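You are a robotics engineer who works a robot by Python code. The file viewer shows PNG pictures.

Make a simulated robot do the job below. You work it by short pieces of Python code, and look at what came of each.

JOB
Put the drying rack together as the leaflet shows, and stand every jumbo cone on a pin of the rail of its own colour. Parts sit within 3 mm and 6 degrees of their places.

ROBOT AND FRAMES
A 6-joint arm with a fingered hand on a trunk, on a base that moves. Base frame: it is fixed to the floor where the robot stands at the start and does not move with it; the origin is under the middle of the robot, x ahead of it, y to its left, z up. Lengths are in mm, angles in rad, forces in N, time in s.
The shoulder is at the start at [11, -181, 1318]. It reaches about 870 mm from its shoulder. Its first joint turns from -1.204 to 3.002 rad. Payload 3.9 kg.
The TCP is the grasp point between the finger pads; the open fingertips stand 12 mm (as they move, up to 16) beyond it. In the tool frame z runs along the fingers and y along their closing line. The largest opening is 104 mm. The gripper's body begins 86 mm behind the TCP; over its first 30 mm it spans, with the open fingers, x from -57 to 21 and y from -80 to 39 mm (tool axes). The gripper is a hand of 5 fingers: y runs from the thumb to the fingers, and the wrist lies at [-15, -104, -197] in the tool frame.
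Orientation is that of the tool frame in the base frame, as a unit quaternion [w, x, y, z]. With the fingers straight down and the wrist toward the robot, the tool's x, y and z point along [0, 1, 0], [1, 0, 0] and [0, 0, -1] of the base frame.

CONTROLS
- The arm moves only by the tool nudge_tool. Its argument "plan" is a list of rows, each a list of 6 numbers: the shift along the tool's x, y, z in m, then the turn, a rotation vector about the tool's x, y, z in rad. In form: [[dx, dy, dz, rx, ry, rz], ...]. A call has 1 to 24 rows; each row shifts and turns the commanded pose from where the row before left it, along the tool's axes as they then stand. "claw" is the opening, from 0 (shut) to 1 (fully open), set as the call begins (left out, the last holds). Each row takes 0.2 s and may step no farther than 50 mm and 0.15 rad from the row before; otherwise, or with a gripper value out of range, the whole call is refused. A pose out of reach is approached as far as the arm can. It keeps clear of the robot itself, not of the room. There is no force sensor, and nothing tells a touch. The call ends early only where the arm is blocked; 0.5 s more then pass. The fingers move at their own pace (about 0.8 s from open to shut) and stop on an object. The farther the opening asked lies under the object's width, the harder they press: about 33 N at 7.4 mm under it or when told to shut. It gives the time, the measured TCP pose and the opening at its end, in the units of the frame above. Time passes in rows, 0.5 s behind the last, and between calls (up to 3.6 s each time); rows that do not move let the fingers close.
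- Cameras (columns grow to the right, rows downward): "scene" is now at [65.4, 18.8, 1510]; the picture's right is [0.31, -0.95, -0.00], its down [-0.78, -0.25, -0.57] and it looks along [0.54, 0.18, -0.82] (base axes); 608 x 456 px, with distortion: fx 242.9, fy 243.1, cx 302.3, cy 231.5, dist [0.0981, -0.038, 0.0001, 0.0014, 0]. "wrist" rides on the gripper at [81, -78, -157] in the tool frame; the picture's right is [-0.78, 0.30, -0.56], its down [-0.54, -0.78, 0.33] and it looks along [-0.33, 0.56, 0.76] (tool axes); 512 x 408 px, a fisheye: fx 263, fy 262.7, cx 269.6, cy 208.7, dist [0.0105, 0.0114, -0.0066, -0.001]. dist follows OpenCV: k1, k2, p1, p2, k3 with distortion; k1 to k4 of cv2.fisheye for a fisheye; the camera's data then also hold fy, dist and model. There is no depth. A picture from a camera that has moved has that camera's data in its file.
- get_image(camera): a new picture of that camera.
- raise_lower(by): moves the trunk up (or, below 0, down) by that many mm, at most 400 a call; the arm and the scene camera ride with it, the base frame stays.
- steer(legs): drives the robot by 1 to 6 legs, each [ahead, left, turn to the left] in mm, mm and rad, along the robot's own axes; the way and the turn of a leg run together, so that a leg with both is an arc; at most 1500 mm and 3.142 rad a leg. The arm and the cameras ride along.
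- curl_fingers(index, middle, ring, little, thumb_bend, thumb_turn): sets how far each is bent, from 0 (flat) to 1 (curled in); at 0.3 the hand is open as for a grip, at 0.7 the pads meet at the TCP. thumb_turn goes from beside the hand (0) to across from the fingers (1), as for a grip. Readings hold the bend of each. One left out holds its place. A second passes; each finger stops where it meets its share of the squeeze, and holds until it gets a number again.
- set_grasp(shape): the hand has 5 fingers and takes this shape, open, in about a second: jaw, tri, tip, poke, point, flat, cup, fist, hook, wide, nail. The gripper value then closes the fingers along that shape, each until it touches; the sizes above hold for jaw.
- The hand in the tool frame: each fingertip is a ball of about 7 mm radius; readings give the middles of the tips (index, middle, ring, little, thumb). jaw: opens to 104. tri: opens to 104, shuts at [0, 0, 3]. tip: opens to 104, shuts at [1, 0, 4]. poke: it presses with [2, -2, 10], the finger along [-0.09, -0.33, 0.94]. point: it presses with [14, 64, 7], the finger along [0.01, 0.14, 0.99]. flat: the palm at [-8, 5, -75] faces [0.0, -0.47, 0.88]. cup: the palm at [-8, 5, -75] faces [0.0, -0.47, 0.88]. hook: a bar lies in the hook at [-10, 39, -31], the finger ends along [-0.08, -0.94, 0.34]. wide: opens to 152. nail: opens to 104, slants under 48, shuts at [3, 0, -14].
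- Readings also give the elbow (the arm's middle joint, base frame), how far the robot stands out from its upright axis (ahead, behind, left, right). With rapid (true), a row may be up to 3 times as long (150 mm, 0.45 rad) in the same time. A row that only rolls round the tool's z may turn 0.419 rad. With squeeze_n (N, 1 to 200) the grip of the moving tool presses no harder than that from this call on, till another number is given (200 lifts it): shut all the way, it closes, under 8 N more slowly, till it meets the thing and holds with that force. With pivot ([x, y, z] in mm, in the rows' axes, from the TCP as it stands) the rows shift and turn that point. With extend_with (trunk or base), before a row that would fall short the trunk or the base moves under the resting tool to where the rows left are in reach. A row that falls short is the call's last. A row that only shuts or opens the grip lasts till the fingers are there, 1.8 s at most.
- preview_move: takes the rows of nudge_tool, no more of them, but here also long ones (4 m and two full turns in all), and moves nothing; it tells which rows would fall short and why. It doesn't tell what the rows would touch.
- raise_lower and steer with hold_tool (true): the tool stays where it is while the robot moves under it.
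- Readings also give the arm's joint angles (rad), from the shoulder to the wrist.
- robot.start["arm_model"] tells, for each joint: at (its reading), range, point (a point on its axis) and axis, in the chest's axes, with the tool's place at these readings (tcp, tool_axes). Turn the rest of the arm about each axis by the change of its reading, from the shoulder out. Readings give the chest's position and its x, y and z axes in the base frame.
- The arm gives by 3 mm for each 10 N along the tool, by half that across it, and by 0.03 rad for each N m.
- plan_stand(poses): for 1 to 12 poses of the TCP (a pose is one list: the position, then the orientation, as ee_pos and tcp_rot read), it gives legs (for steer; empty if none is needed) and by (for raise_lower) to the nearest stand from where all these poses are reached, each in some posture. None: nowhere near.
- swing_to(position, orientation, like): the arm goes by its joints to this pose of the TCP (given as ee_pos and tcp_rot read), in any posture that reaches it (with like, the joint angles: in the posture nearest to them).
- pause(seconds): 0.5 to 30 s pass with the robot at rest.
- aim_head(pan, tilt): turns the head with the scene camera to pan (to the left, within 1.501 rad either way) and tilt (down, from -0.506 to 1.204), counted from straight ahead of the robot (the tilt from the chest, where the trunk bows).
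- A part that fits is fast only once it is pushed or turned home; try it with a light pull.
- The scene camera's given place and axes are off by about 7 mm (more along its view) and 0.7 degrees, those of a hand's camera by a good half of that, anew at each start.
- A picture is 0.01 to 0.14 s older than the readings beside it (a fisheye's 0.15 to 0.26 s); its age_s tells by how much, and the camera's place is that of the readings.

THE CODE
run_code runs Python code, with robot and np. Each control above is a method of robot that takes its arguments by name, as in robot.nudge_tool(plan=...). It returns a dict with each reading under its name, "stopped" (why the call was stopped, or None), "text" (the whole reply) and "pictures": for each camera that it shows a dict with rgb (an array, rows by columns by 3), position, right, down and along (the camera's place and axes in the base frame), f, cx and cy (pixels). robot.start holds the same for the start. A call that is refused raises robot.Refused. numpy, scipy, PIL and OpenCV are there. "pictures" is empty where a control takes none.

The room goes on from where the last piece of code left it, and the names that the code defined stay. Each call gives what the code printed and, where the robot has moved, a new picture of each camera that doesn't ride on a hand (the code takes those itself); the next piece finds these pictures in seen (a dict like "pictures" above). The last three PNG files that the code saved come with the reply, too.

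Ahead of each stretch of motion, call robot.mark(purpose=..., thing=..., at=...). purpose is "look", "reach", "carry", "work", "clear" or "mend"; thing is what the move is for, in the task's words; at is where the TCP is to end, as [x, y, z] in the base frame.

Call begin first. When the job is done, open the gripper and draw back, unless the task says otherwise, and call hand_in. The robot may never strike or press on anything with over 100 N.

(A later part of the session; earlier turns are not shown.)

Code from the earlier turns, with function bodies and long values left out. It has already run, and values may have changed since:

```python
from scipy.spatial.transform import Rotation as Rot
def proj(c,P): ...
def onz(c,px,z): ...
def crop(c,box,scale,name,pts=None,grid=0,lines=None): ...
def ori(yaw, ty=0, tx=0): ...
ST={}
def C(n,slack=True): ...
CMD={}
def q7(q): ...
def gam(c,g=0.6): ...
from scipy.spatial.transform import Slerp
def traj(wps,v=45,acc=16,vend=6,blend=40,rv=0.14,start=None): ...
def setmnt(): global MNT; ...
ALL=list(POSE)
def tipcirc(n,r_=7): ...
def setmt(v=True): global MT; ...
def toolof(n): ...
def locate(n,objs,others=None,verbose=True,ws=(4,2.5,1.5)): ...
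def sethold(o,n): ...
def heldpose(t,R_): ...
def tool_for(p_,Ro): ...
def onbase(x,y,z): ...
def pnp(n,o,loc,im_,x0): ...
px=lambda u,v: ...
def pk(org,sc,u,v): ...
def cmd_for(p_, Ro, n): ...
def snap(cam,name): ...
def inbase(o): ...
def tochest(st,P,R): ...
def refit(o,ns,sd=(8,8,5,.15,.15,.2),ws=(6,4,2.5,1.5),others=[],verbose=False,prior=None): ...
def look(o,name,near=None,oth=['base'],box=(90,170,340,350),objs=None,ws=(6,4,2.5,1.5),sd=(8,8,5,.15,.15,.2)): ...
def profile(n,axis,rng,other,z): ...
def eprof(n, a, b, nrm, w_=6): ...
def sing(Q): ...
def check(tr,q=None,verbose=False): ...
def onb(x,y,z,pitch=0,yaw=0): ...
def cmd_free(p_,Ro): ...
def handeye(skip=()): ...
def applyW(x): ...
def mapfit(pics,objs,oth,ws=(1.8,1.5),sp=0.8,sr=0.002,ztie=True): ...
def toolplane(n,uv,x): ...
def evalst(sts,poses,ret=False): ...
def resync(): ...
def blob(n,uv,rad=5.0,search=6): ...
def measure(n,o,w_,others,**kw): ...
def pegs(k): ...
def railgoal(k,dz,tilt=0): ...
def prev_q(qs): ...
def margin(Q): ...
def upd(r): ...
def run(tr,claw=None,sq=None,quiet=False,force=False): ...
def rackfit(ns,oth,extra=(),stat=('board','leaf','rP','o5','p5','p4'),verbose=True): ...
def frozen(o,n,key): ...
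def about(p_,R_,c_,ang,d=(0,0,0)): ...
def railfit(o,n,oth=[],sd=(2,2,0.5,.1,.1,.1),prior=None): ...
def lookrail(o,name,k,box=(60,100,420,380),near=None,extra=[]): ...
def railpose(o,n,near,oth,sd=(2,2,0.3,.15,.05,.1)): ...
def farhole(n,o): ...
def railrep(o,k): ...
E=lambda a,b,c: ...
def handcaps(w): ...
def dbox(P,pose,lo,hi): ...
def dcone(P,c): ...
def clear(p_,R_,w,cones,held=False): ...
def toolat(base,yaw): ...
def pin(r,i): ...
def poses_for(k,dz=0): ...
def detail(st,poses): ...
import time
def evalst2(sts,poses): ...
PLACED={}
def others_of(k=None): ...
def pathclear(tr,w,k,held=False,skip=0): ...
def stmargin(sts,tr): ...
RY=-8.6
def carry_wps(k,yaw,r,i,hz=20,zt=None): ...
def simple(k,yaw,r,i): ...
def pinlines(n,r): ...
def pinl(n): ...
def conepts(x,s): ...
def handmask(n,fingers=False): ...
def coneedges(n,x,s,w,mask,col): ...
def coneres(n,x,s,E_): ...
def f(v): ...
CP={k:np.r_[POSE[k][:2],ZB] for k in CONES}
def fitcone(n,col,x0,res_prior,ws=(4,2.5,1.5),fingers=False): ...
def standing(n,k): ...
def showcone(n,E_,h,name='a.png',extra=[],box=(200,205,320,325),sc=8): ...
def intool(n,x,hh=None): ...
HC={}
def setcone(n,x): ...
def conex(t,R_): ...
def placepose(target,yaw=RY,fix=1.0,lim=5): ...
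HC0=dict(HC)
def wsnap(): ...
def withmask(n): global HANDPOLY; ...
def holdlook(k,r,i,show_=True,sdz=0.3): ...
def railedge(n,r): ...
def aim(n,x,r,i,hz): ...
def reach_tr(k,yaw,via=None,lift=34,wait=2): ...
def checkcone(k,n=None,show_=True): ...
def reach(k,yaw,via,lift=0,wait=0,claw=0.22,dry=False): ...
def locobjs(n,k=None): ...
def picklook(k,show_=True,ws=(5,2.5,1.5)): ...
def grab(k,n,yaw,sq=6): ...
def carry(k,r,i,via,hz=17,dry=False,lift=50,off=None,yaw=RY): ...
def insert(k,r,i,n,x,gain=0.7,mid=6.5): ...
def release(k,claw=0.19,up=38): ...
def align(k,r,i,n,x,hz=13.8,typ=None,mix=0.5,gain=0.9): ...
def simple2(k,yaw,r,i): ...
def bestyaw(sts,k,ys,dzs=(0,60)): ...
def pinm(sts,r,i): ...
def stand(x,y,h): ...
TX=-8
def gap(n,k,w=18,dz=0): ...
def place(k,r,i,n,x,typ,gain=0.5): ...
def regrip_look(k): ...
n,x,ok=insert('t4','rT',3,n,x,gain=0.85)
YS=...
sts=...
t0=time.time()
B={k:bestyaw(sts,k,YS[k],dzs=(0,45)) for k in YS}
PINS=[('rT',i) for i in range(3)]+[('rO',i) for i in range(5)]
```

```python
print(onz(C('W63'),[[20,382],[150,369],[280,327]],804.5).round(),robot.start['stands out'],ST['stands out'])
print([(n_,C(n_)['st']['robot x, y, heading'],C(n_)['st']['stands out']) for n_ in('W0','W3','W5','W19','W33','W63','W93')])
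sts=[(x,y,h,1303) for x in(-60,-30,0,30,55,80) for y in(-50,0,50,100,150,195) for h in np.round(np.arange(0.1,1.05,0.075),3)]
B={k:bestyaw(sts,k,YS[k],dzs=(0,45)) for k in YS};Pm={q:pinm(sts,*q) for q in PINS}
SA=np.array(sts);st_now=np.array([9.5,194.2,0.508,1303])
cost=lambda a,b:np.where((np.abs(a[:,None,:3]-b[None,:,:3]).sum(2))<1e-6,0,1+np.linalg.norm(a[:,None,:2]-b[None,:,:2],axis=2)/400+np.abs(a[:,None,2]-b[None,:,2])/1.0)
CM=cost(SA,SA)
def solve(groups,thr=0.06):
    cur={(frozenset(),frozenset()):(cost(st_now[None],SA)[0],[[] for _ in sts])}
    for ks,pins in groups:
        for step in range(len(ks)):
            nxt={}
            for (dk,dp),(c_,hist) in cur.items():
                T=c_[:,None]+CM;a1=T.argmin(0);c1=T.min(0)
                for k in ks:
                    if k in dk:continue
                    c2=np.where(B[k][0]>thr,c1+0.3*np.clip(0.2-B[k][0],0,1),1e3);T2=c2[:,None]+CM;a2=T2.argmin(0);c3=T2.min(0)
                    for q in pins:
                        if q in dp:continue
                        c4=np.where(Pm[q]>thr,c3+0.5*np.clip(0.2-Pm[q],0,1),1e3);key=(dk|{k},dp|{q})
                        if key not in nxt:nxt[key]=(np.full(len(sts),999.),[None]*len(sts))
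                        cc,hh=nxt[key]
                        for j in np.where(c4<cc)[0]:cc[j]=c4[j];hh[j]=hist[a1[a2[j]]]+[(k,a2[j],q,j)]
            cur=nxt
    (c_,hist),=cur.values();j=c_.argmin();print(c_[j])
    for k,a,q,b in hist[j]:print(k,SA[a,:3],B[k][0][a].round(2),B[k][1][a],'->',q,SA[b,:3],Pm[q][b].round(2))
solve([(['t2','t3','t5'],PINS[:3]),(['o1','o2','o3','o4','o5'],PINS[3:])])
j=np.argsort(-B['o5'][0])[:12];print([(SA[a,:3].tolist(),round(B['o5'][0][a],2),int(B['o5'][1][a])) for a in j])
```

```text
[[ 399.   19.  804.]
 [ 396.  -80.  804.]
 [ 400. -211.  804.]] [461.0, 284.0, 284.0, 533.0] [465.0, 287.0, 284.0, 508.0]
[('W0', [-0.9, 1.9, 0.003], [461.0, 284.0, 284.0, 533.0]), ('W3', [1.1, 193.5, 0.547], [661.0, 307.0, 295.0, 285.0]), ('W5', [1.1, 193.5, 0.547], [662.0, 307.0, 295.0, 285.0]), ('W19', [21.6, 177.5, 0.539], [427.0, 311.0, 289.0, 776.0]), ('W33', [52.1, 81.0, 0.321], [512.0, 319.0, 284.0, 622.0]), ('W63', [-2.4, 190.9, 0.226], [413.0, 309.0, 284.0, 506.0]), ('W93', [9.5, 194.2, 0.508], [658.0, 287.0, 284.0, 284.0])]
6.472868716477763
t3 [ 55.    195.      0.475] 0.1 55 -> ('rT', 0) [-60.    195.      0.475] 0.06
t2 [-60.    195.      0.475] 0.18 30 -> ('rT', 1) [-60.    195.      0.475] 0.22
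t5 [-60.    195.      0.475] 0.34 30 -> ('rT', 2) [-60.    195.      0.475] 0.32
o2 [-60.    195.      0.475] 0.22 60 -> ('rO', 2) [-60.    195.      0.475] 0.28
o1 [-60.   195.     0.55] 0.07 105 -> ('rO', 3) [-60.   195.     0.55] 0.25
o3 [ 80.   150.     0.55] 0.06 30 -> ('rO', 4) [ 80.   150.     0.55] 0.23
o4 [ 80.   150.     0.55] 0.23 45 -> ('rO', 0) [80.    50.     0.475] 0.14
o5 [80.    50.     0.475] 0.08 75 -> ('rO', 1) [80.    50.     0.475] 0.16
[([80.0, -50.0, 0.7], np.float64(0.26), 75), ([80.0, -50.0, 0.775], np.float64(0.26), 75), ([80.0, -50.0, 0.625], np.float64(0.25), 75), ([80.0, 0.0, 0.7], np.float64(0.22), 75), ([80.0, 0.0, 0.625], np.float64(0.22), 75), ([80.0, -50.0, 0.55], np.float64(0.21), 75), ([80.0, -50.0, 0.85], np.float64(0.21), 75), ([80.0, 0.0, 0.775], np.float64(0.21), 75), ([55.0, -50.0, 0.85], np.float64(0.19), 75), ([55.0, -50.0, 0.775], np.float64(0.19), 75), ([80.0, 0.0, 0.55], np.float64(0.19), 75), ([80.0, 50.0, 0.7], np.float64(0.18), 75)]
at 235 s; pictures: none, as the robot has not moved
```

```python
sts=[(x,y,h,1303) for x in(-40,-15,10,35,60,85) for y in(-40,10,60,110,160,205) for h in np.round(np.arange(0.15,0.9,0.06),3)]
B={k:bestyaw(sts,k,YS[k],dzs=(0,45)) for k in YS};Pm={q:pinm(sts,*q) for q in PINS}
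Pm={q:np.minimum(Pm[q],evalst2(sts,[('',toolat(pin(*q)+[0,0,55],RY)[0],[ori(RY,0,TX)])])[:,0]+0.06) for q in PINS}
SA=np.array(sts);CM=cost(SA,SA)
for thr in(0.06,0.1):solve([(['t2','t3','t5'],PINS[:3]),(['o1','o2','o3','o4','o5'],PINS[3:])],thr)
for y in(50,55,60,65,70,75,80,90):print(y,clear(*toolat(CP['t3'],y),22,others_of('t3')),clear(*toolat(CP['t3'],y),19,others_of('t3')))
```

```text
6.605620571296716
t3 [ 60.   205.     0.51] 0.23 55 -> ('rT', 0) [-40.   205.     0.39] 0.21
t2 [-40.   205.     0.39] 0.1 45 -> ('rT', 1) [-40.   205.     0.39] 0.3
t5 [-40.   205.     0.39] 0.32 45 -> ('rT', 2) [-40.   205.     0.39] 0.38
o2 [-40.   205.     0.39] 0.19 75 -> ('rO', 2) [-40.   205.     0.39] 0.34
o1 [-40.   205.     0.57] 0.1 120 -> ('rO', 4) [-40.   205.     0.57] 0.26
o3 [ 85.   160.     0.51] 0.1 30 -> ('rO', 3) [ 85.   160.     0.51] 0.13
o4 [ 85.   160.     0.51] 0.2 45 -> ('rO', 1) [85.   60.    0.45] 0.16
o5 [85.   60.    0.45] 0.07 75 -> ('rO', 0) [85.   60.    0.45] 0.13
6.950714167605407
t3 [ 60.   205.     0.51] 0.23 55 -> ('rT', 0) [-40.   160.     0.45] 0.15
t2 [-40.   160.     0.45] 0.1 30 -> ('rT', 1) [-40.   160.     0.45] 0.28
t5 [-40.   160.     0.45] 0.31 45 -> ('rT', 2) [-40.   160.     0.45] 0.37
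o2 [-40.   160.     0.45] 0.19 75 -> ('rO', 2) [-40.   160.     0.45] 0.33
o3 [ 85.   110.     0.69] 0.15 30 -> ('rO', 4) [ 85.   110.     0.69] 0.2
o4 [ 85.   110.     0.69] 0.29 45 -> ('rO', 0) [ 60.   -40.     0.69] 0.18
o5 [ 60.   -40.     0.69] 0.18 75 -> ('rO', 1) [ 60.   -40.     0.69] 0.11
o1 [10.   10.    0.87] 0.11 105 -> ('rO', 3) [10.   10.    0.87] 0.18
50 (9.1, 'o3') (9.5, 'o3')
55 (10.8, 'o3') (11.0, 'o3')
60 (12.4, 'o3') (12.7, 'o3')
65 (13.6, 'o3') (13.9, 'o3')
70 (15.0, 'o3') (15.1, 'o3')
75 (16.4, 'o3') (16.4, 'o3')
80 (17.9, 'o3') (17.7, 'o3')
90 (20.1, 'o3') (20.1, 'o3')
at 235 s; pictures: none, as the robot has not moved
```

```python
def before_steer(p_,R_,x,y,h):
    x0,y0,h0=ST['robot x, y, heading'];Rz=Rot.from_euler('z',h0-h).as_matrix();return Rz@(np.array(p_)-[x,y,0])+[x0,y0,0],Rz@R_
def after_steer(x,y,h,f=1):
    x0,y0,h0=ST['robot x, y, heading'];Rz=Rot.from_euler('z',(h-h0)*f).as_matrix();return Rz@(CMD['p']-[x0,y0,0])+np.array([x0,y0,0])*(1-f)+np.array([x,y,0])*f,Rz@CMD['R']
S3=(60,202,0.53)
ph,Rh=toolat(CP['t3']+[0,0,75],62);pb,Rb=before_steer(ph,Rh,*S3);print(pb.round())
sl=Slerp([0,1],Rot.from_matrix([CMD['R'],Rb]))
tr=traj([([598,120,965],sl(.15).as_matrix()),(pb,Rb)],v=46,acc=14,vend=8,blend=60);print(check(tr),[c_[0] for c_ in pathclear(tr,22,None)])
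robot.mark(purpose='reach',thing='teal cone',at=(CP['t3']+[0,0,28]).round().tolist())
run(tr,claw=0.22)
n,off=stand(*S3)
OFF0=np.r_[off[:2],-0.4]
reach('t3',62,via=[])
n=picklook('t3')
```

```text
[653. 377. 912.]
{'margin': 0.27, 'err': 0.0, 'step': 0.24, 'elbowz': 1003, 'sing': 46, 'q': array([ 0.78,  0.  ,  1.04,  0.46, -1.28, -0.71])} [14.4, 14.4, 15.5, 41.6, 55.7, 82.7, 81.0, 69.7, 68.0, 67.4, 58.1, 51.4, 49.8]
t 238.3 rows 13 cmd [653.2 377.  911.8] d [-0.7  1.8 -0.3] dr [-5. -1. -2.] w 24.2 m 0.27
t 240.0 tcp [699.2, 399.5, 911.7] q [0.019, 0.242, 0.968, 0.066] w 24.2 base [68.9, 202.3, 0.532] chest [43.3, 186.7, 1303.1] J [ 0.649 -0.019  1.23   0.382 -1.19  -0.56 ]
W113 tool-cmd [ 1.6 -0.1 -1.5] rot [ 1.  3. -2.] 294 0.12
{'margin': 0.28, 'err': 0.0, 'step': 0.2, 'elbowz': 1083, 'sing': 66, 'q': array([ 0.77,  0.01,  0.92,  0.49, -1.16, -0.78])} clear [39.0, 22.1, 13.2, 11.8] (11.8, 't3')
t 241.5 rows 6 cmd [697.9 399.  867.2] d [-0.6 -0.3 -0.1] dr [-4. -3. -2.] w 24.2 m 0.28
W114 t3 moved [0.1 0.1] (73, 0.09) in tool [-1.6 -0.6 33.5] tool-cmd [-0.9 -1.2 -0.5] loc 261 0.08
at 241 s; pictures: scene, a.png
```

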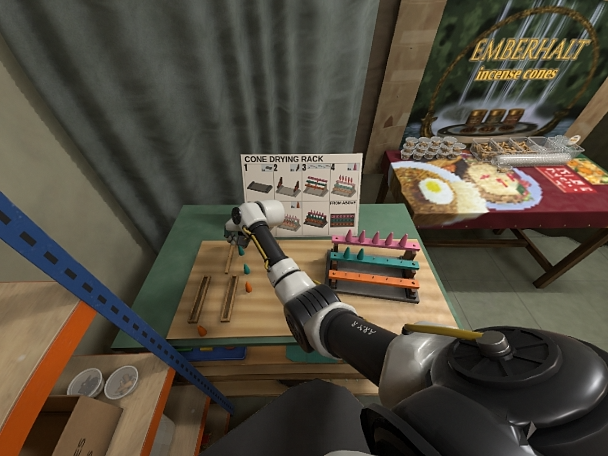

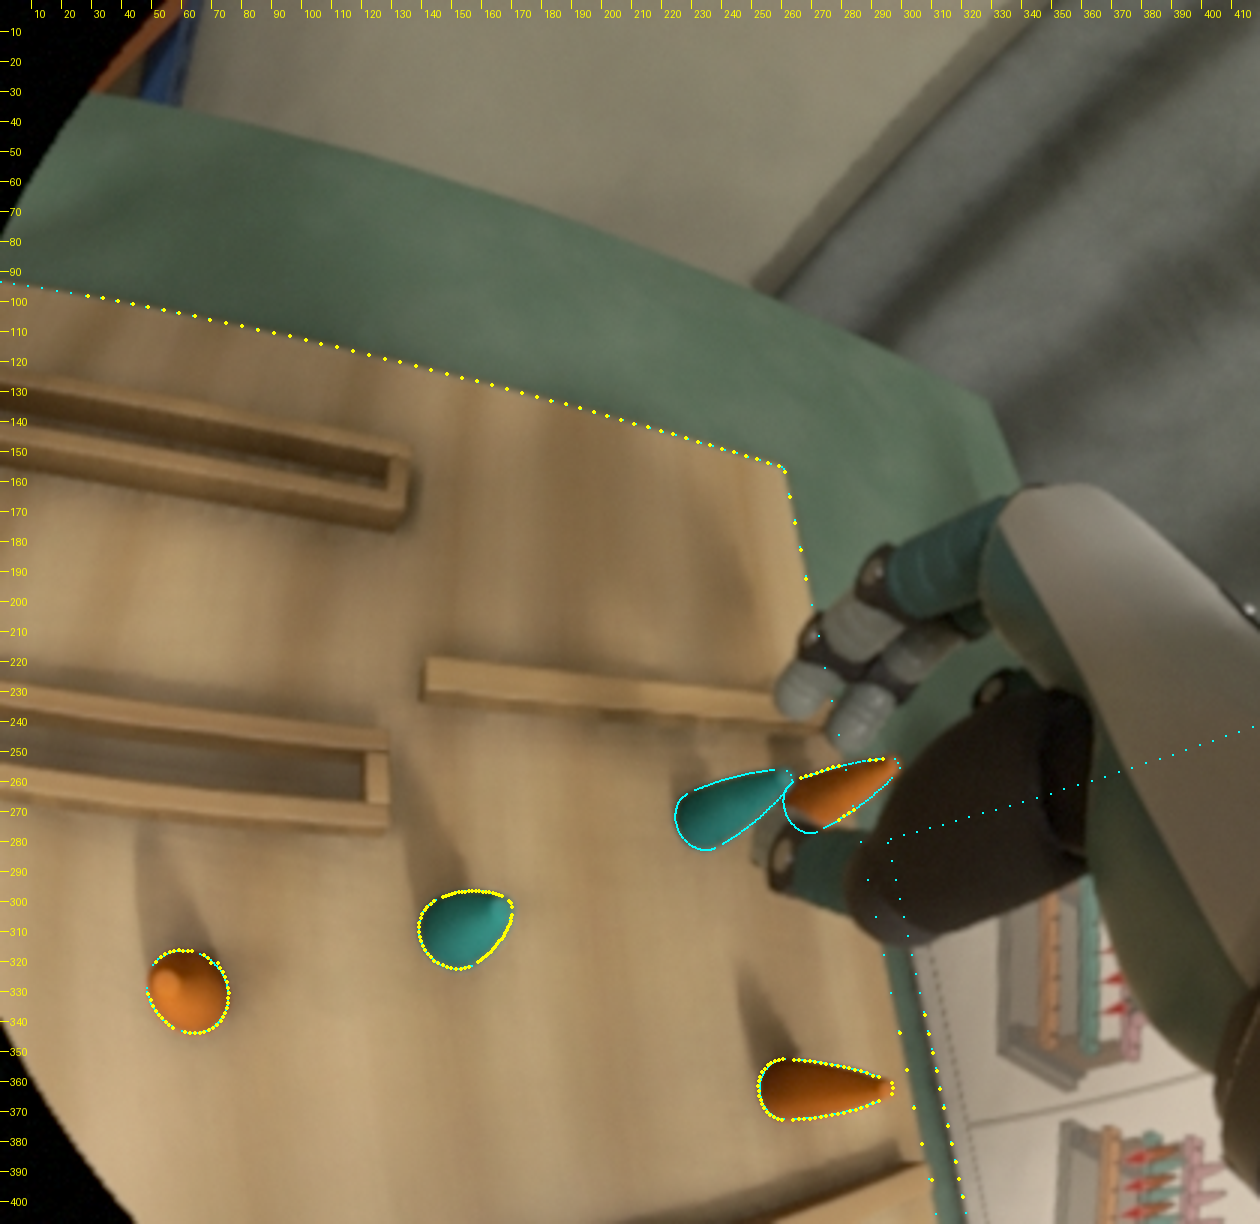

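```python
OFF0=np.array([0.4,-0.6,-0.5])
n=grab('t3',n,62)
if not(2<ST['grip_width']<9):raise Exception('grip?')
S4=(-35,203,0.385)
# lift and bring the hand to where the base move will leave it in front-left of the rack
pt,Rt=np.array([585,95,985.]),ori(RY,0,TX);pb,Rb=before_steer(pt,Rt,*S4);print(pb.round())
sl=Slerp([0,1],Rot.from_matrix([CMD['R'],Rb]))
tr=traj([(CMD['p']+[0,0,80],CMD['R']),(pb,Rb)],v=42,acc=11,vend=8,blend=50);print(check(tr),[c_[0] for c_ in pathclear(tr,7,'t3',True)])
```

```text
clear (12.8, 'o3')
t 242.5 rows 4 cmd [700.  400.  837.3] d [-1.3 -1.7  0.7] dr [-4. -3. -2.] w 24.2 m 0.28
t 243.9 w 7.0 tips [[8.5, 8.5, 4.3], [-9.2, 9.6, 2.8], [-25.0, -7.7, -57.4], [-36.1, -7.4, -62.0], [-0.5, -12.9, 3.0]] d [-1.3 -1.6  0.9]
W115 shift [0.5 0.1 0.3] tilt [ 1.5 -1.3] (77, 0.12) grip pt [-0.5  0.6  4.7] foot [-0.5 -2.  29.5] tool-cmd [-0.5 -0.8  1. ]
[698. 186. 985.]
{'margin': 0.28, 'err': 0.0, 'step': 0.18, 'elbowz': 1018, 'sing': 55, 'q': array([ 0.4 ,  0.23,  1.78, -0.01, -1.51,  0.37])} [15.4, 19.5, 30.5, 43.6, 59.5, 56.2, 58.8, 70.9, 89.6, 111.9, 111.5, 101.0, 96.7]
at 244 s; pictures: scene, b.png
```

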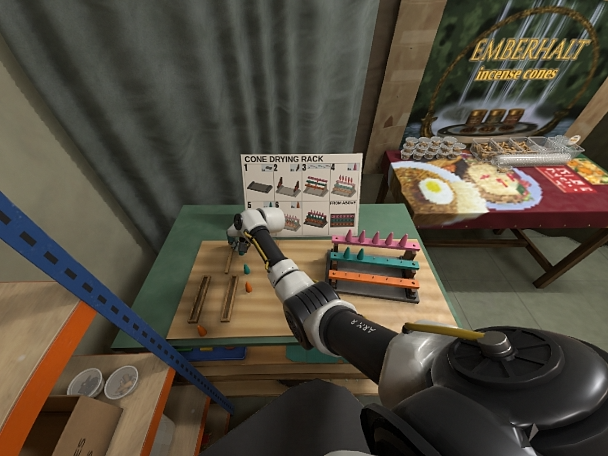

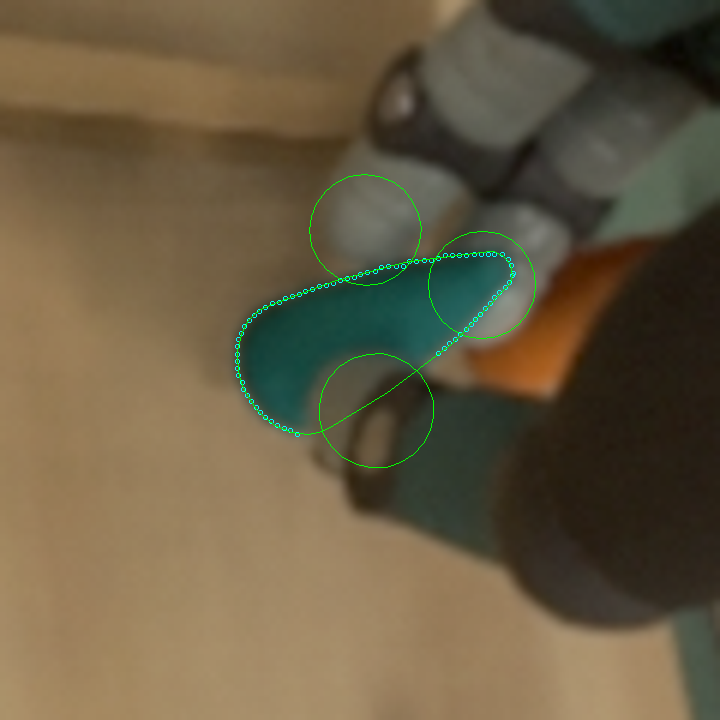

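```python
robot.mark(purpose='carry',thing='teal cone',at=(pin('rT',0)+[0,0,28]).round().tolist())
run(tr)
n,off=stand(*S4)
OFFP=np.r_[off[:2],-0.3]
tr=carry('t3','rT',0,[(592,20,985,1),(584,-95,975,1)],lift=0,dry=True);print(np.array([t[0] for t in tr]).round())
```

```text
t 247.0 rows 13 cmd [697.8 186.2 985. ] d [-1.9 -1.2 -0.5] dr [ 3. -2. -1.] w 5.5 m 0.28
t 248.9 tcp [581.9, 89.3, 985.6] q [0.052, 0.757, 0.649, 0.046] w 5.4 base [-39.6, 200.4, 0.381] chest [-64.0, 190.0, 1302.7] J [ 0.367  0.138  1.789 -0.243 -1.452  0.475]
W116 tool-cmd [-2.1  2.8  0.4] rot [ 1. -3.  1.] 762 0.16
{'margin': 0.44, 'err': 0.0, 'step': 0.29, 'elbowz': 1019, 'sing': 55, 'q': array([ 0.07,  0.91,  1.66,  0.63, -1.08,  0.52])} clear [36.1, 24.2, 20.4, 16.1, 32.8, 28.3, 17.9, 13.7, 13.0] (13.0, 'p5')
[[ 583.   78.  986.]
 [ 587.   57.  985.]
 [ 590.   24.  985.]
 [ 589.  -17.  982.]
 [ 587.  -58.  978.]
 [ 585.  -93.  974.]
 [ 589. -110.  958.]
 [ 590. -112.  945.]
 [ 590. -112.  942.]]
at 249 s; pictures: scene
```

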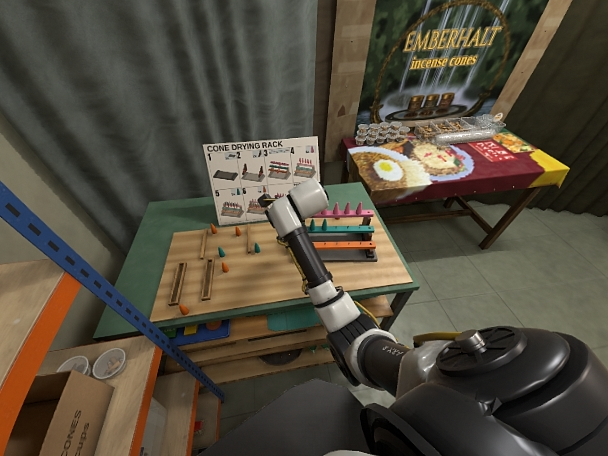

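```python
n,x=holdlook('t3','rT',0,show_=False)
carry('t3','rT',0,[(592,20,985,1),(584,-95,975,1)],lift=0)
n,x=holdlook('t3','rT',0);print('gap when down',gap(n,'t3',8,16),gap(n,'t3',19,16))
```

```text
W117 foot-pin [-36.5 197.3  61.4] tilt [-0.8 -3. ] (61, 0.16) foot in tool [-1.1 -1.6 29.5] tool-cmd [-2.1  2.7  0.4] rail [601.521 -30.921  -0.157] w 5.4
{'margin': 0.45, 'err': 0.0, 'step': 0.29, 'elbowz': 1020, 'sing': 55, 'q': array([ 0.08,  0.91,  1.65,  0.65, -1.1 ,  0.5 ])} clear [36.3, 24.5, 20.8, 16.2, 32.5, 28.0, 17.5, 13.2, 12.2] (12.2, 'p5')
t 251.7 rows 11 cmd [ 590.1 -111.7  942. ] d [ 0.4  1.5 -0.4] dr [-3. -4. -5.] w 5.5 m 0.45
W118 foot-pin [ 2.4 -0.  17.5] tilt [-0.2 -0.7] (65, 0.15) foot in tool [-1.1 -1.4 29.5] tool-cmd [-0.2  2.7  0.2] rail [601.363 -30.698  -0.158] w 5.5
gap when down (8.9, 'p5') (6.0, 'p5')
at 252 s; pictures: scene, a.png
```

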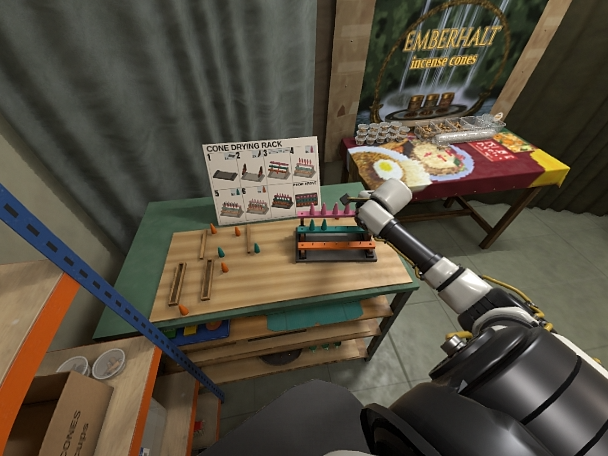

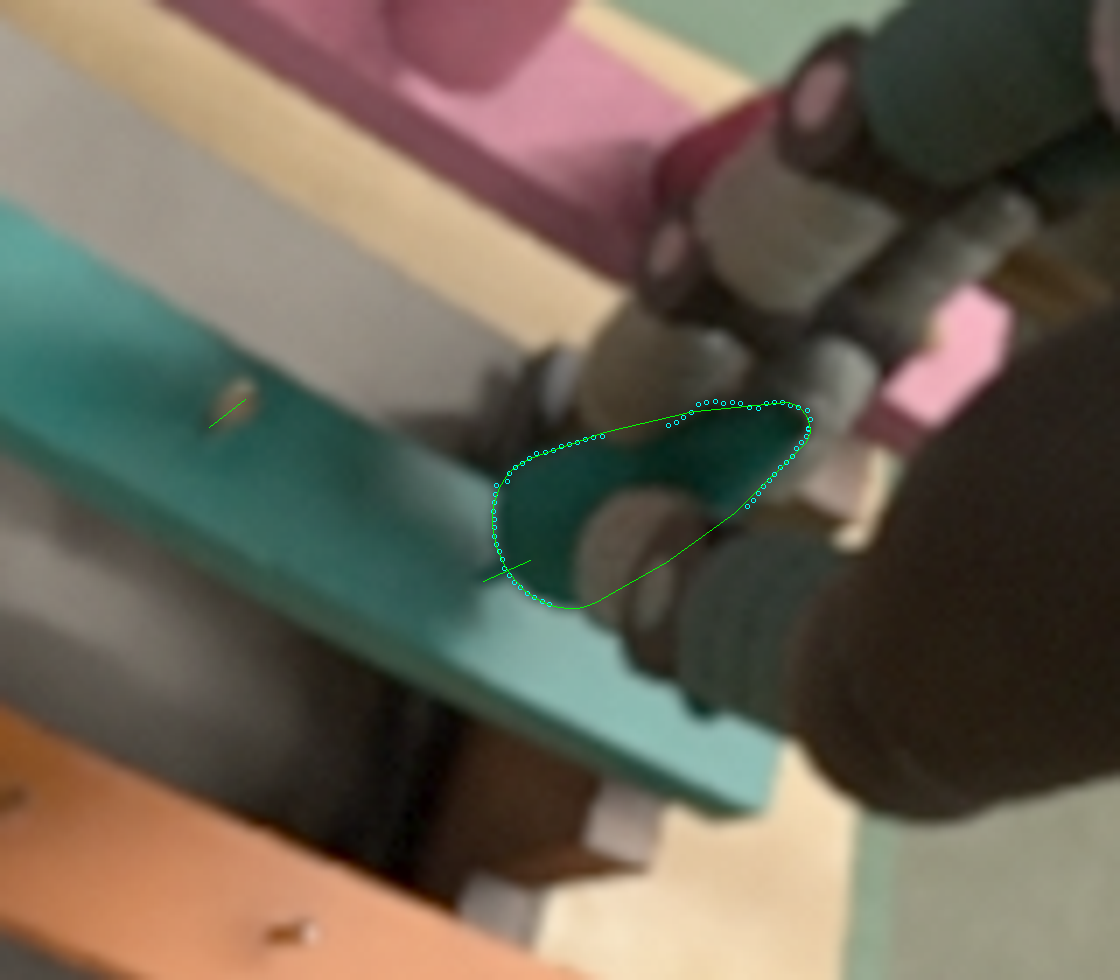

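```python
pp=np.concatenate([proj(C(n),[pin('rT',j),pin('rT',j)+[0,0,10.7]]) for j in range(5)])
crop(gam(C(n),.7),(130,200,290,320),8,'a.png',pts=pp,lines=railedge(n,'rT'))
```

```text
at 252 s; pictures: a.png
```

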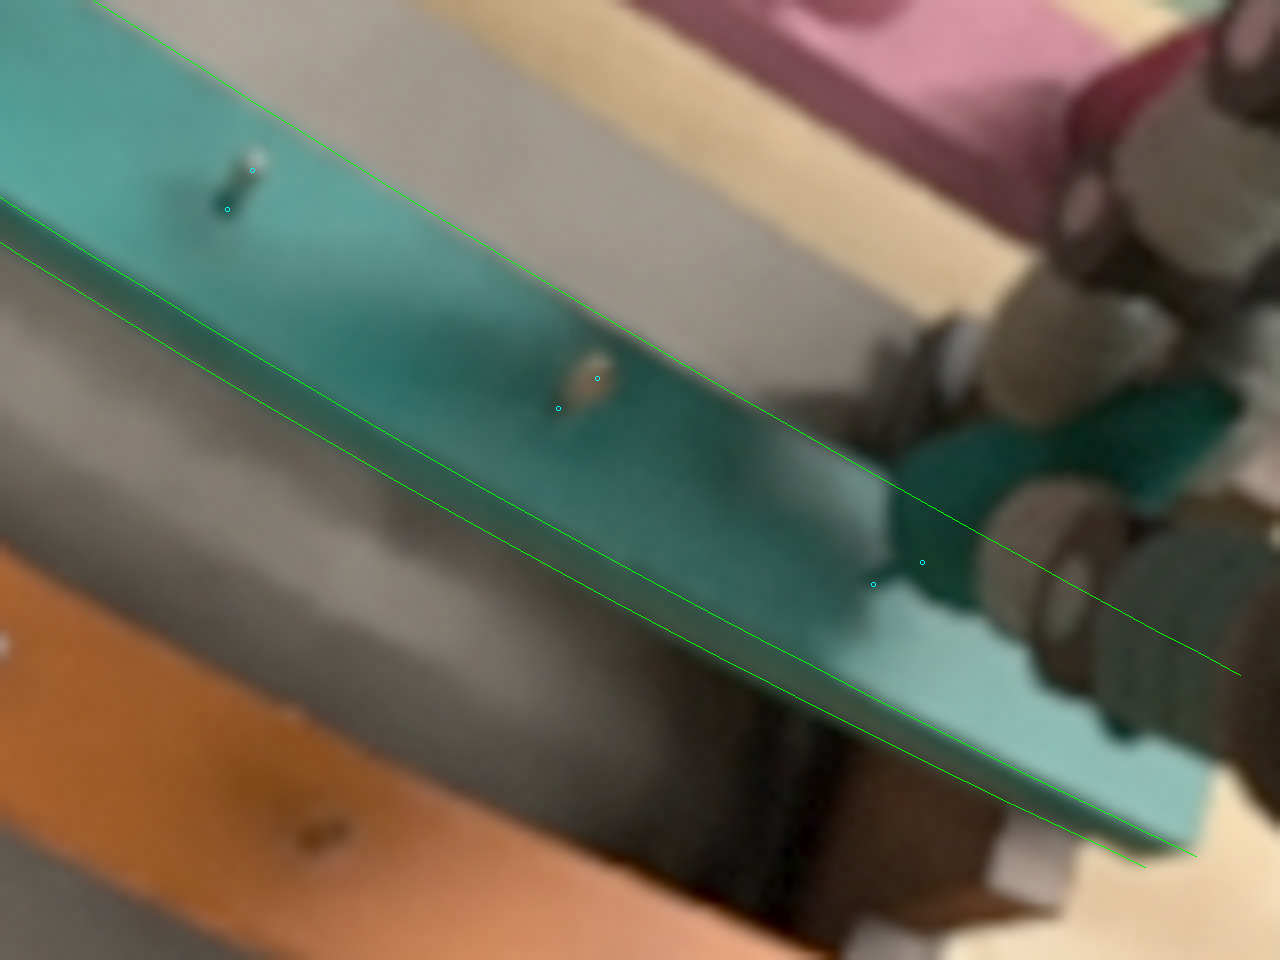

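```python
def place(k,r,i,n,x,typ,gain=0.6):
    e=lambda:np.linalg.norm((x[:3]-pin(r,i))[:2])
    if e()>0.95 or np.linalg.norm(x[3:])>np.radians(4):
        n,x=align(k,r,i,n,x,typ=typ,hz=14.3,mix=0.7)
        if e()>1.3:print('still off');return n,x,False
    n,x,ok=insert(k,r,i,n,x,gain=gain)
    if ok:
        print('gap',gap(n,k,19));n0=release(k,claw=0.18);crop(gam(C(n0),.7),(100,130,400,380),4,'c.png')
    return n,x,ok
n,x,ok=place('t3','rT',0,n,x,typ=(-1.3,2.5,0));print(ok)
```

```text
t 252.6 rows 4 cmd [ 588.7 -111.2  938.8] d [1.7 1.1 0.4] dr [-3. -4. -5.] w 6.0 m 0.85
W119 foot-pin [ 1.6  1.5 14. ] tilt [-0.4 -0.9] (64, 0.16) foot in tool [-1.4 -1.7 29.5] tool-cmd [ 0.9  4.1 -0.1] rail [601.304 -30.688  -0.159] w 6.0
still off
False
at 253 s; pictures: scene, a.png
```

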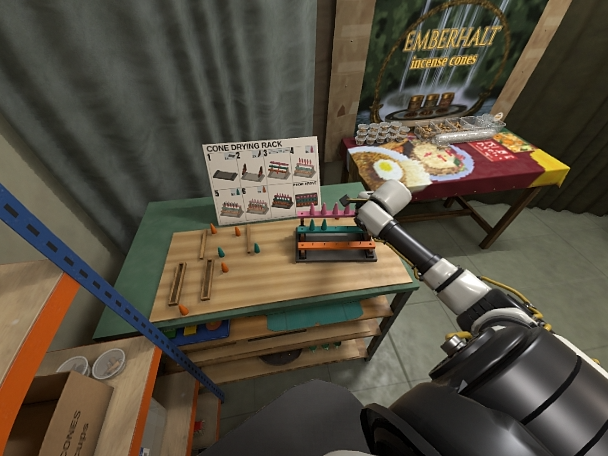

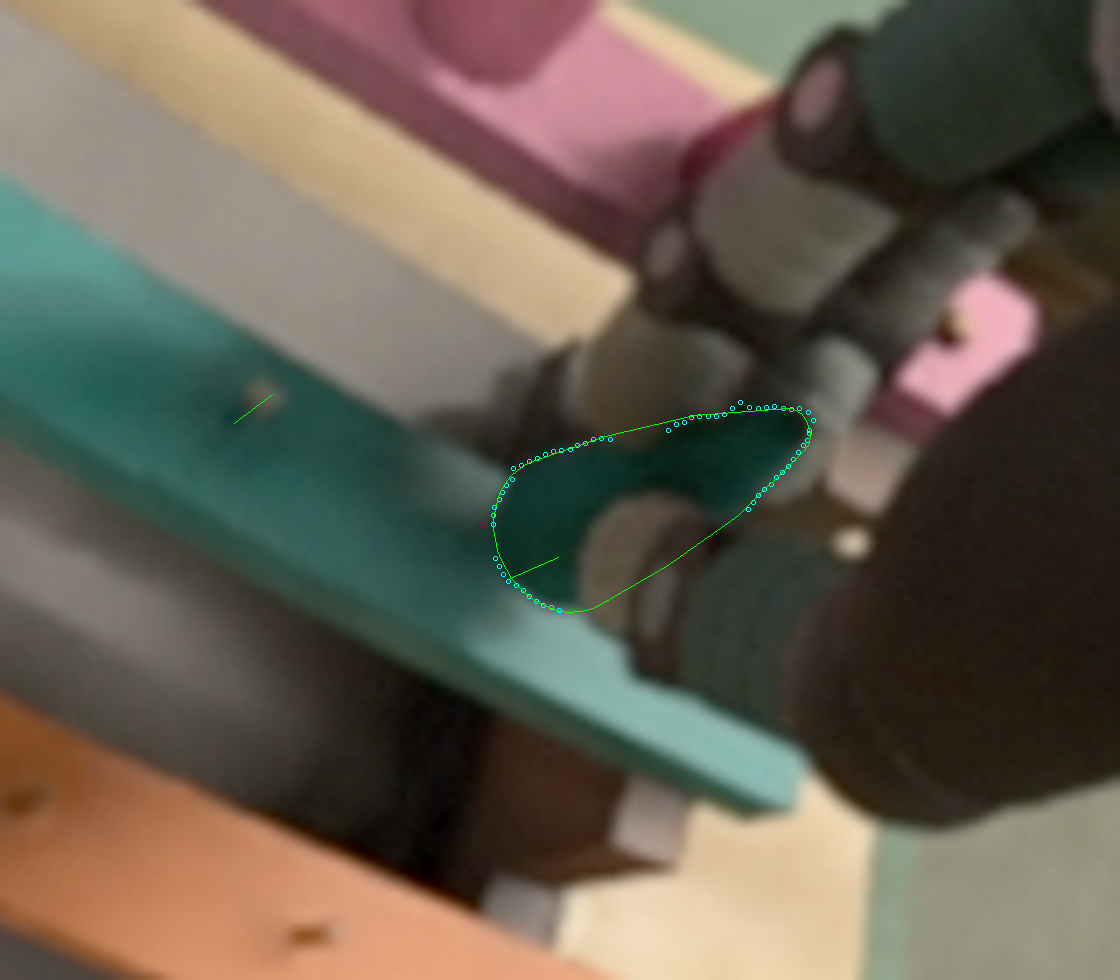

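```python
d=pin('rT',0)-x[:3];pc=CMD['p']+np.r_[d[:2]*0.75,-0.5];R0=CMD['R'].copy()
run([(pc,R0)]*3)
n,x=holdlook('t3','rT',0)
if np.linalg.norm((x[:3]-pin('rT',0))[:2])<1.25:
    n,x,ok=insert('t3','rT',0,n,x,gain=0.6);print(ok)
    if ok:
        print('gap',gap(n,'t3',19));n0=release('t3',claw=0.18);crop(gam(C(n0),.7),(60,100,400,380),4,'c.png')
```

```text
t 253.3 rows 3 cmd [ 587.3 -112.1  938.3] d [0.1 1.1 0.1] dr [-3. -4. -5.] w 6.0 m 0.85
W120 foot-pin [ 0.4  0.2 13. ] tilt [-0.4 -0.7] (62, 0.15) foot in tool [-1.6 -1.6 29.5] tool-cmd [ 0.8  4.2 -0.6] rail [601.266 -30.661  -0.159] w 6.0
t 254.4 rows 5 cmd [ 587.1 -112.2  931.8] d [ 0.2  3.2 -0.8] dr [-3. -4. -5.] w 6.0 m 0.85
W121 foot-pin [-0.9  0.8  7. ] tilt [-0.3 -0.4] (53, 0.17) foot in tool [-1.3 -1.8 29.4] tool-cmd [-0.1  4.7 -0.2] rail [601.218 -30.641  -0.159] w 6.0
  in-hand shift 0.3 turn 0.4
t 255.3 rows 4 cmd [ 587.3 -112.5  924.2] d [1.2 2.2 2.1] dr [-1. -8. -4.] w 5.9 m 0.87
W122 foot-pin [0.3 0.3 2.2] tilt [0.1 0. ] (57, 0.11) foot in tool [-1.1 -2.  29.2] tool-cmd [0.9 4.2 2.4] rail [601.272 -30.663  -0.159] w 5.9
True
gap (7.7, 'p5')
t 256.8 rows 5 cmd [ 587.3 -112.5  962.2] d [0.8 2.7 1. ] dr [-4. -5. -5.] w 20.2 m 0.82
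W123 t3 on rT 0 [ 0.6 -0.1  1.6] [ 0.4 -0. ] (68, 0.17)
at 257 s; pictures: scene, a.png, c.png
```

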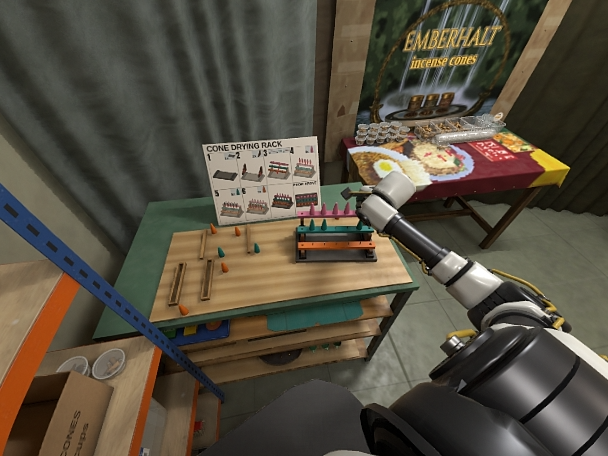

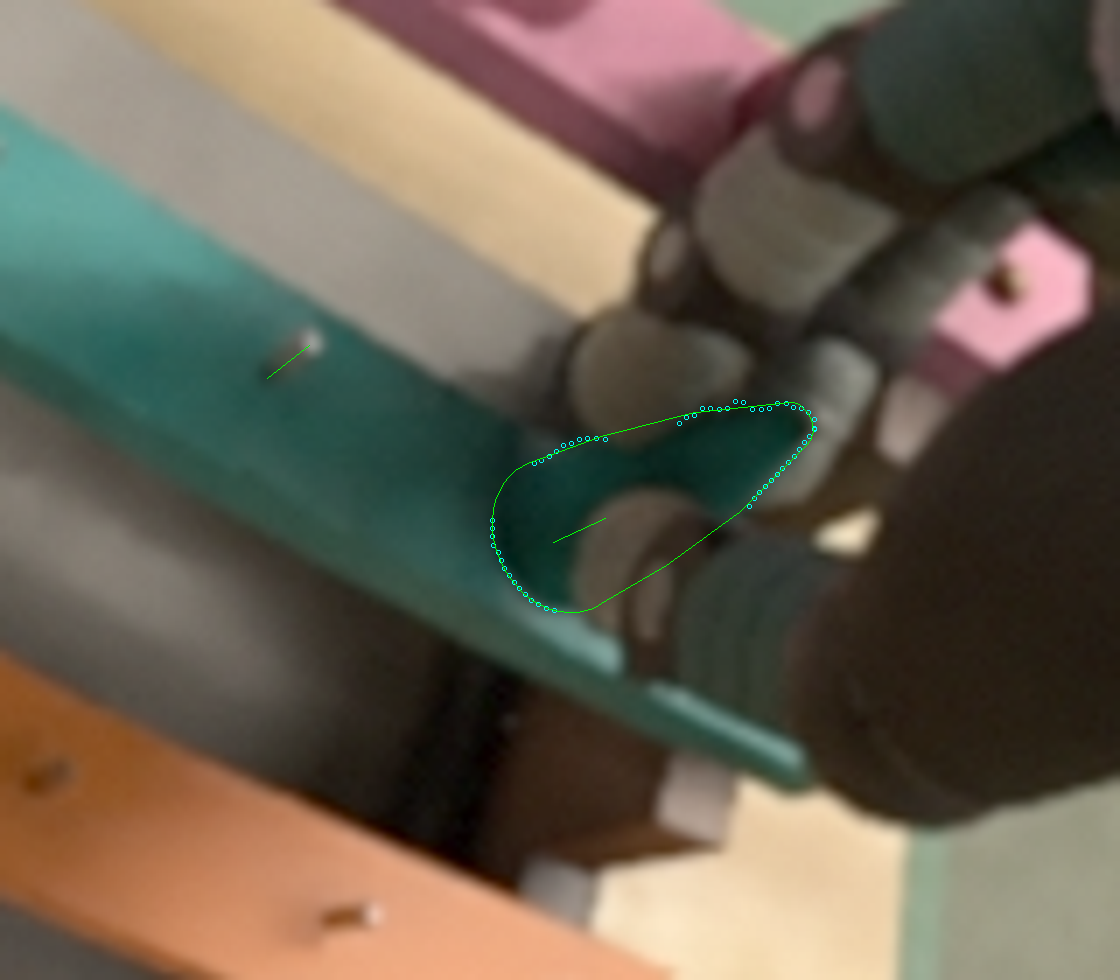

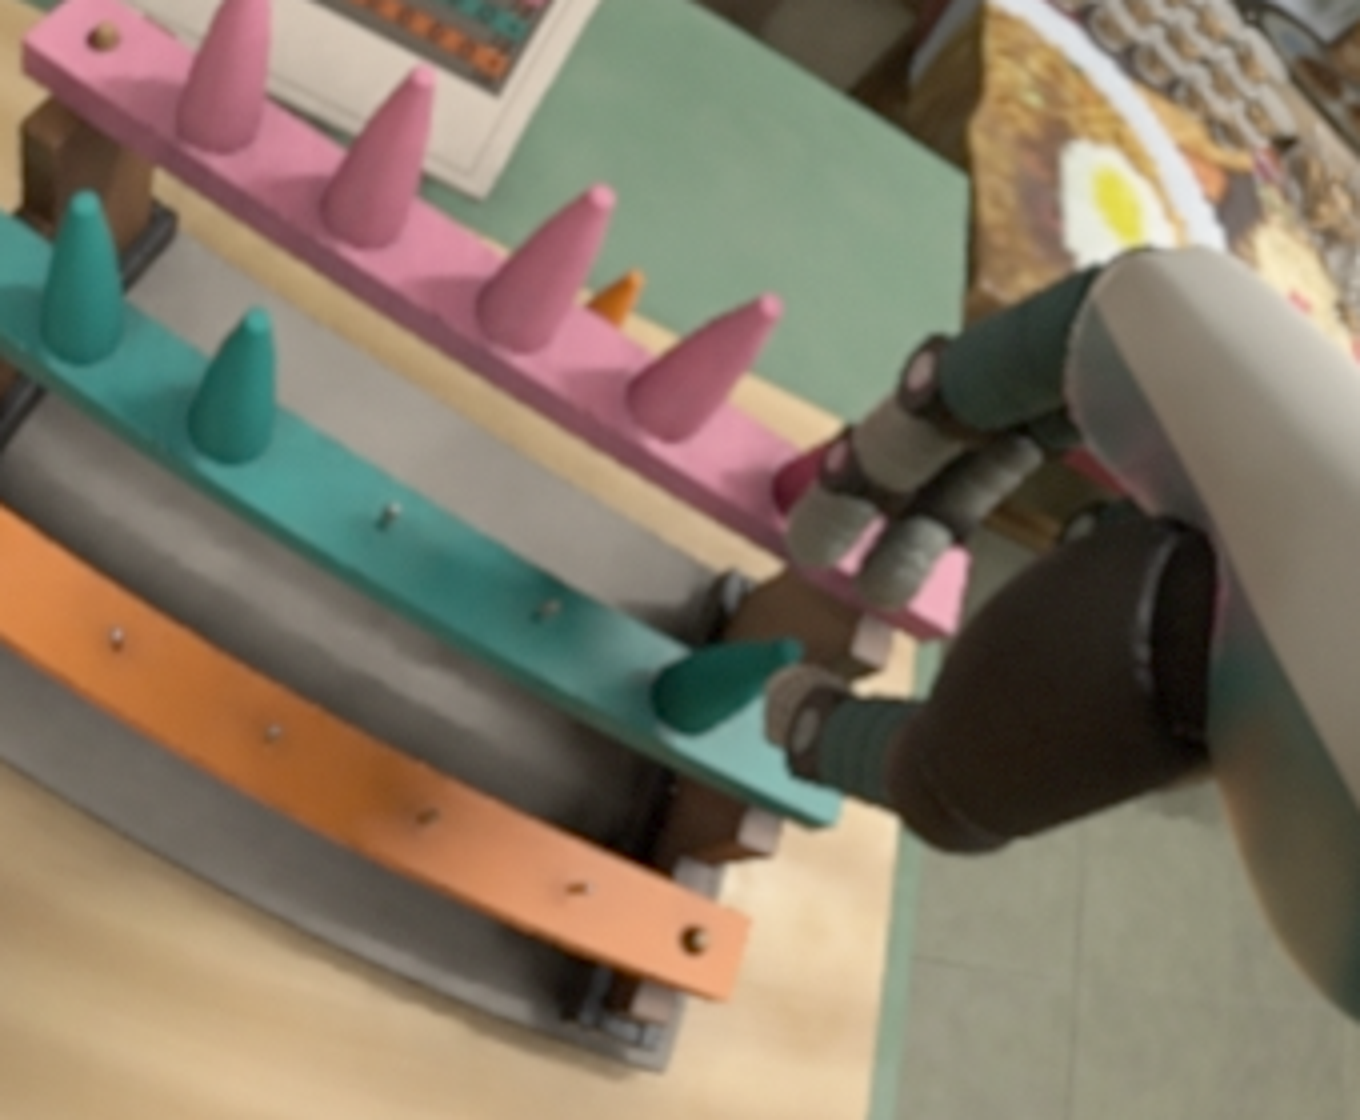

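```python
for k in PLACED:checkcone(k,n0,show_=(k=='t3'))
OFF0=np.array([-1.0,2.0,-0.3])
for y in(35,45,55):tr=reach('t2',y,via=[(572,-60,985,0),(578,110,985,.2),(612,320,930,.9)],dry=True);print(check([toolat(CP['t2'],y)],q=check(tr)['q']),clear(*toolat(CP['t2'],y),22,others_of('t2')))
```

```text
W123 p5 on rP 0 [0.1 0.2 0.1] [-0.3  0.2] (20, 0.09)
W123 p4 on rP 1 [-0.2  0.8  1.7] [0.6 0.5] (95, 0.09)
W123 p3 on rP 2 [-1.5 -0.4  1.5] [0.9 0.7] (97, 0.13)
W123 p2 on rP 3 [-1.1 -0.2  1.6] [0.  0.1] (97, 0.15)
W123 p1 on rP 4 [-1.4 -0.8  1.3] [-0.   0.5] (97, 0.17)
W123 t1 on rT 4 [-1.2  0.1  3.4] [0.1 0.3] (82, 0.14)
W123 t4 on rT 3 [0.2 0.2 1.4] [0.3 0.2] (83, 0.14)
W123 t3 on rT 0 [ 0.6 -0.1  1.6] [ 0.4 -0. ] (68, 0.17)
{'margin': 0.1, 'err': 0.0, 'step': 0.21, 'elbowz': 1020, 'sing': 56, 'q': array([ 0.79, -0.17,  0.79,  0.07, -0.91, -0.33])} clear [15.2, 25.3, 37.3, 37.8, 38.6, 40.8, 64.6, 82.4, 94.2, 83.9, 81.0, 47.7, 27.0, 13.6, 11.5] (11.5, 't2')
{'margin': 0.12, 'err': 0.0, 'step': 0.15, 'elbowz': 1103, 'sing': 50, 'q': array([ 0.82, -0.17,  0.64,  0.08, -0.79, -0.34])} (23.2, 'o2')
{'margin': 0.14, 'err': 0.0, 'step': 0.21, 'elbowz': 1021, 'sing': 55, 'q': array([ 0.84, -0.14,  0.74,  0.24, -0.95, -0.57])} clear [15.2, 25.3, 37.3, 37.9, 38.6, 40.9, 65.3, 83.2, 94.3, 83.6, 79.9, 47.3, 27.4, 13.9, 11.8] (11.8, 't2')
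{'margin': 0.18, 'err': 0.0, 'step': 0.19, 'elbowz': 1120, 'sing': 35, 'q': array([ 0.89, -0.13,  0.55,  0.28, -0.82, -0.61])} (28.3, 'o2')
{'margin': 0.2, 'err': 0.0, 'step': 0.23, 'elbowz': 1022, 'sing': 35, 'q': array([ 0.93, -0.1 ,  0.6 ,  0.41, -0.98, -0.81])} clear [15.2, 25.1, 37.0, 37.8, 38.3, 40.3, 62.0, 78.9, 99.7, 89.5, 81.2, 78.4, 46.7, 27.4, 14.1, 12.1] (12.1, 't2')
{'margin': 0.05, 'err': 3.1, 'step': 0.22, 'elbowz': 1148, 'sing': 12, 'q': array([ 1.  , -0.1 ,  0.38,  0.46, -0.84, -0.88])} (34.6, 'o2')
at 257 s; pictures: a.png
```

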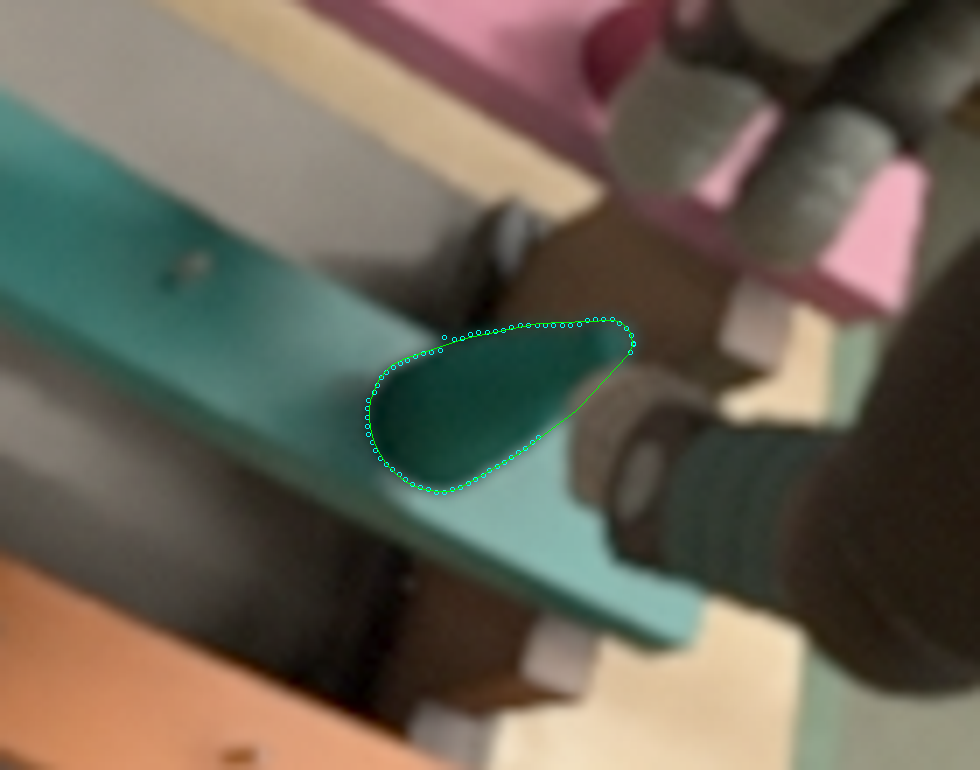

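```python
reach('t2',40,via=[(572,-60,985,0),(578,110,985,.2),(612,320,930,.9)])
n=picklook('t2')
```

```text
{'margin': 0.12, 'err': 0.0, 'step': 0.21, 'elbowz': 1021, 'sing': 56, 'q': array([ 0.82, -0.15,  0.77,  0.16, -0.93, -0.45])} clear [15.2, 25.3, 37.3, 37.9, 38.6, 40.9, 65.0, 82.8, 94.3, 83.9, 80.5, 47.5, 27.2, 13.7, 11.7] (11.7, 't2')
t 261.1 rows 17 cmd [621.8 367.3 867.1] d [ 1.4  2.1 -0.4] dr [ 1. -1. -5.] w 23.1 m 0.12
W124 t2 moved [0.2 0.1] (71, 0.14) in tool [-0.  -5.9 32.7] tool-cmd [ 1.4  3.9 -0.3] loc 256 0.09
at 261 s; pictures: scene, a.png
```

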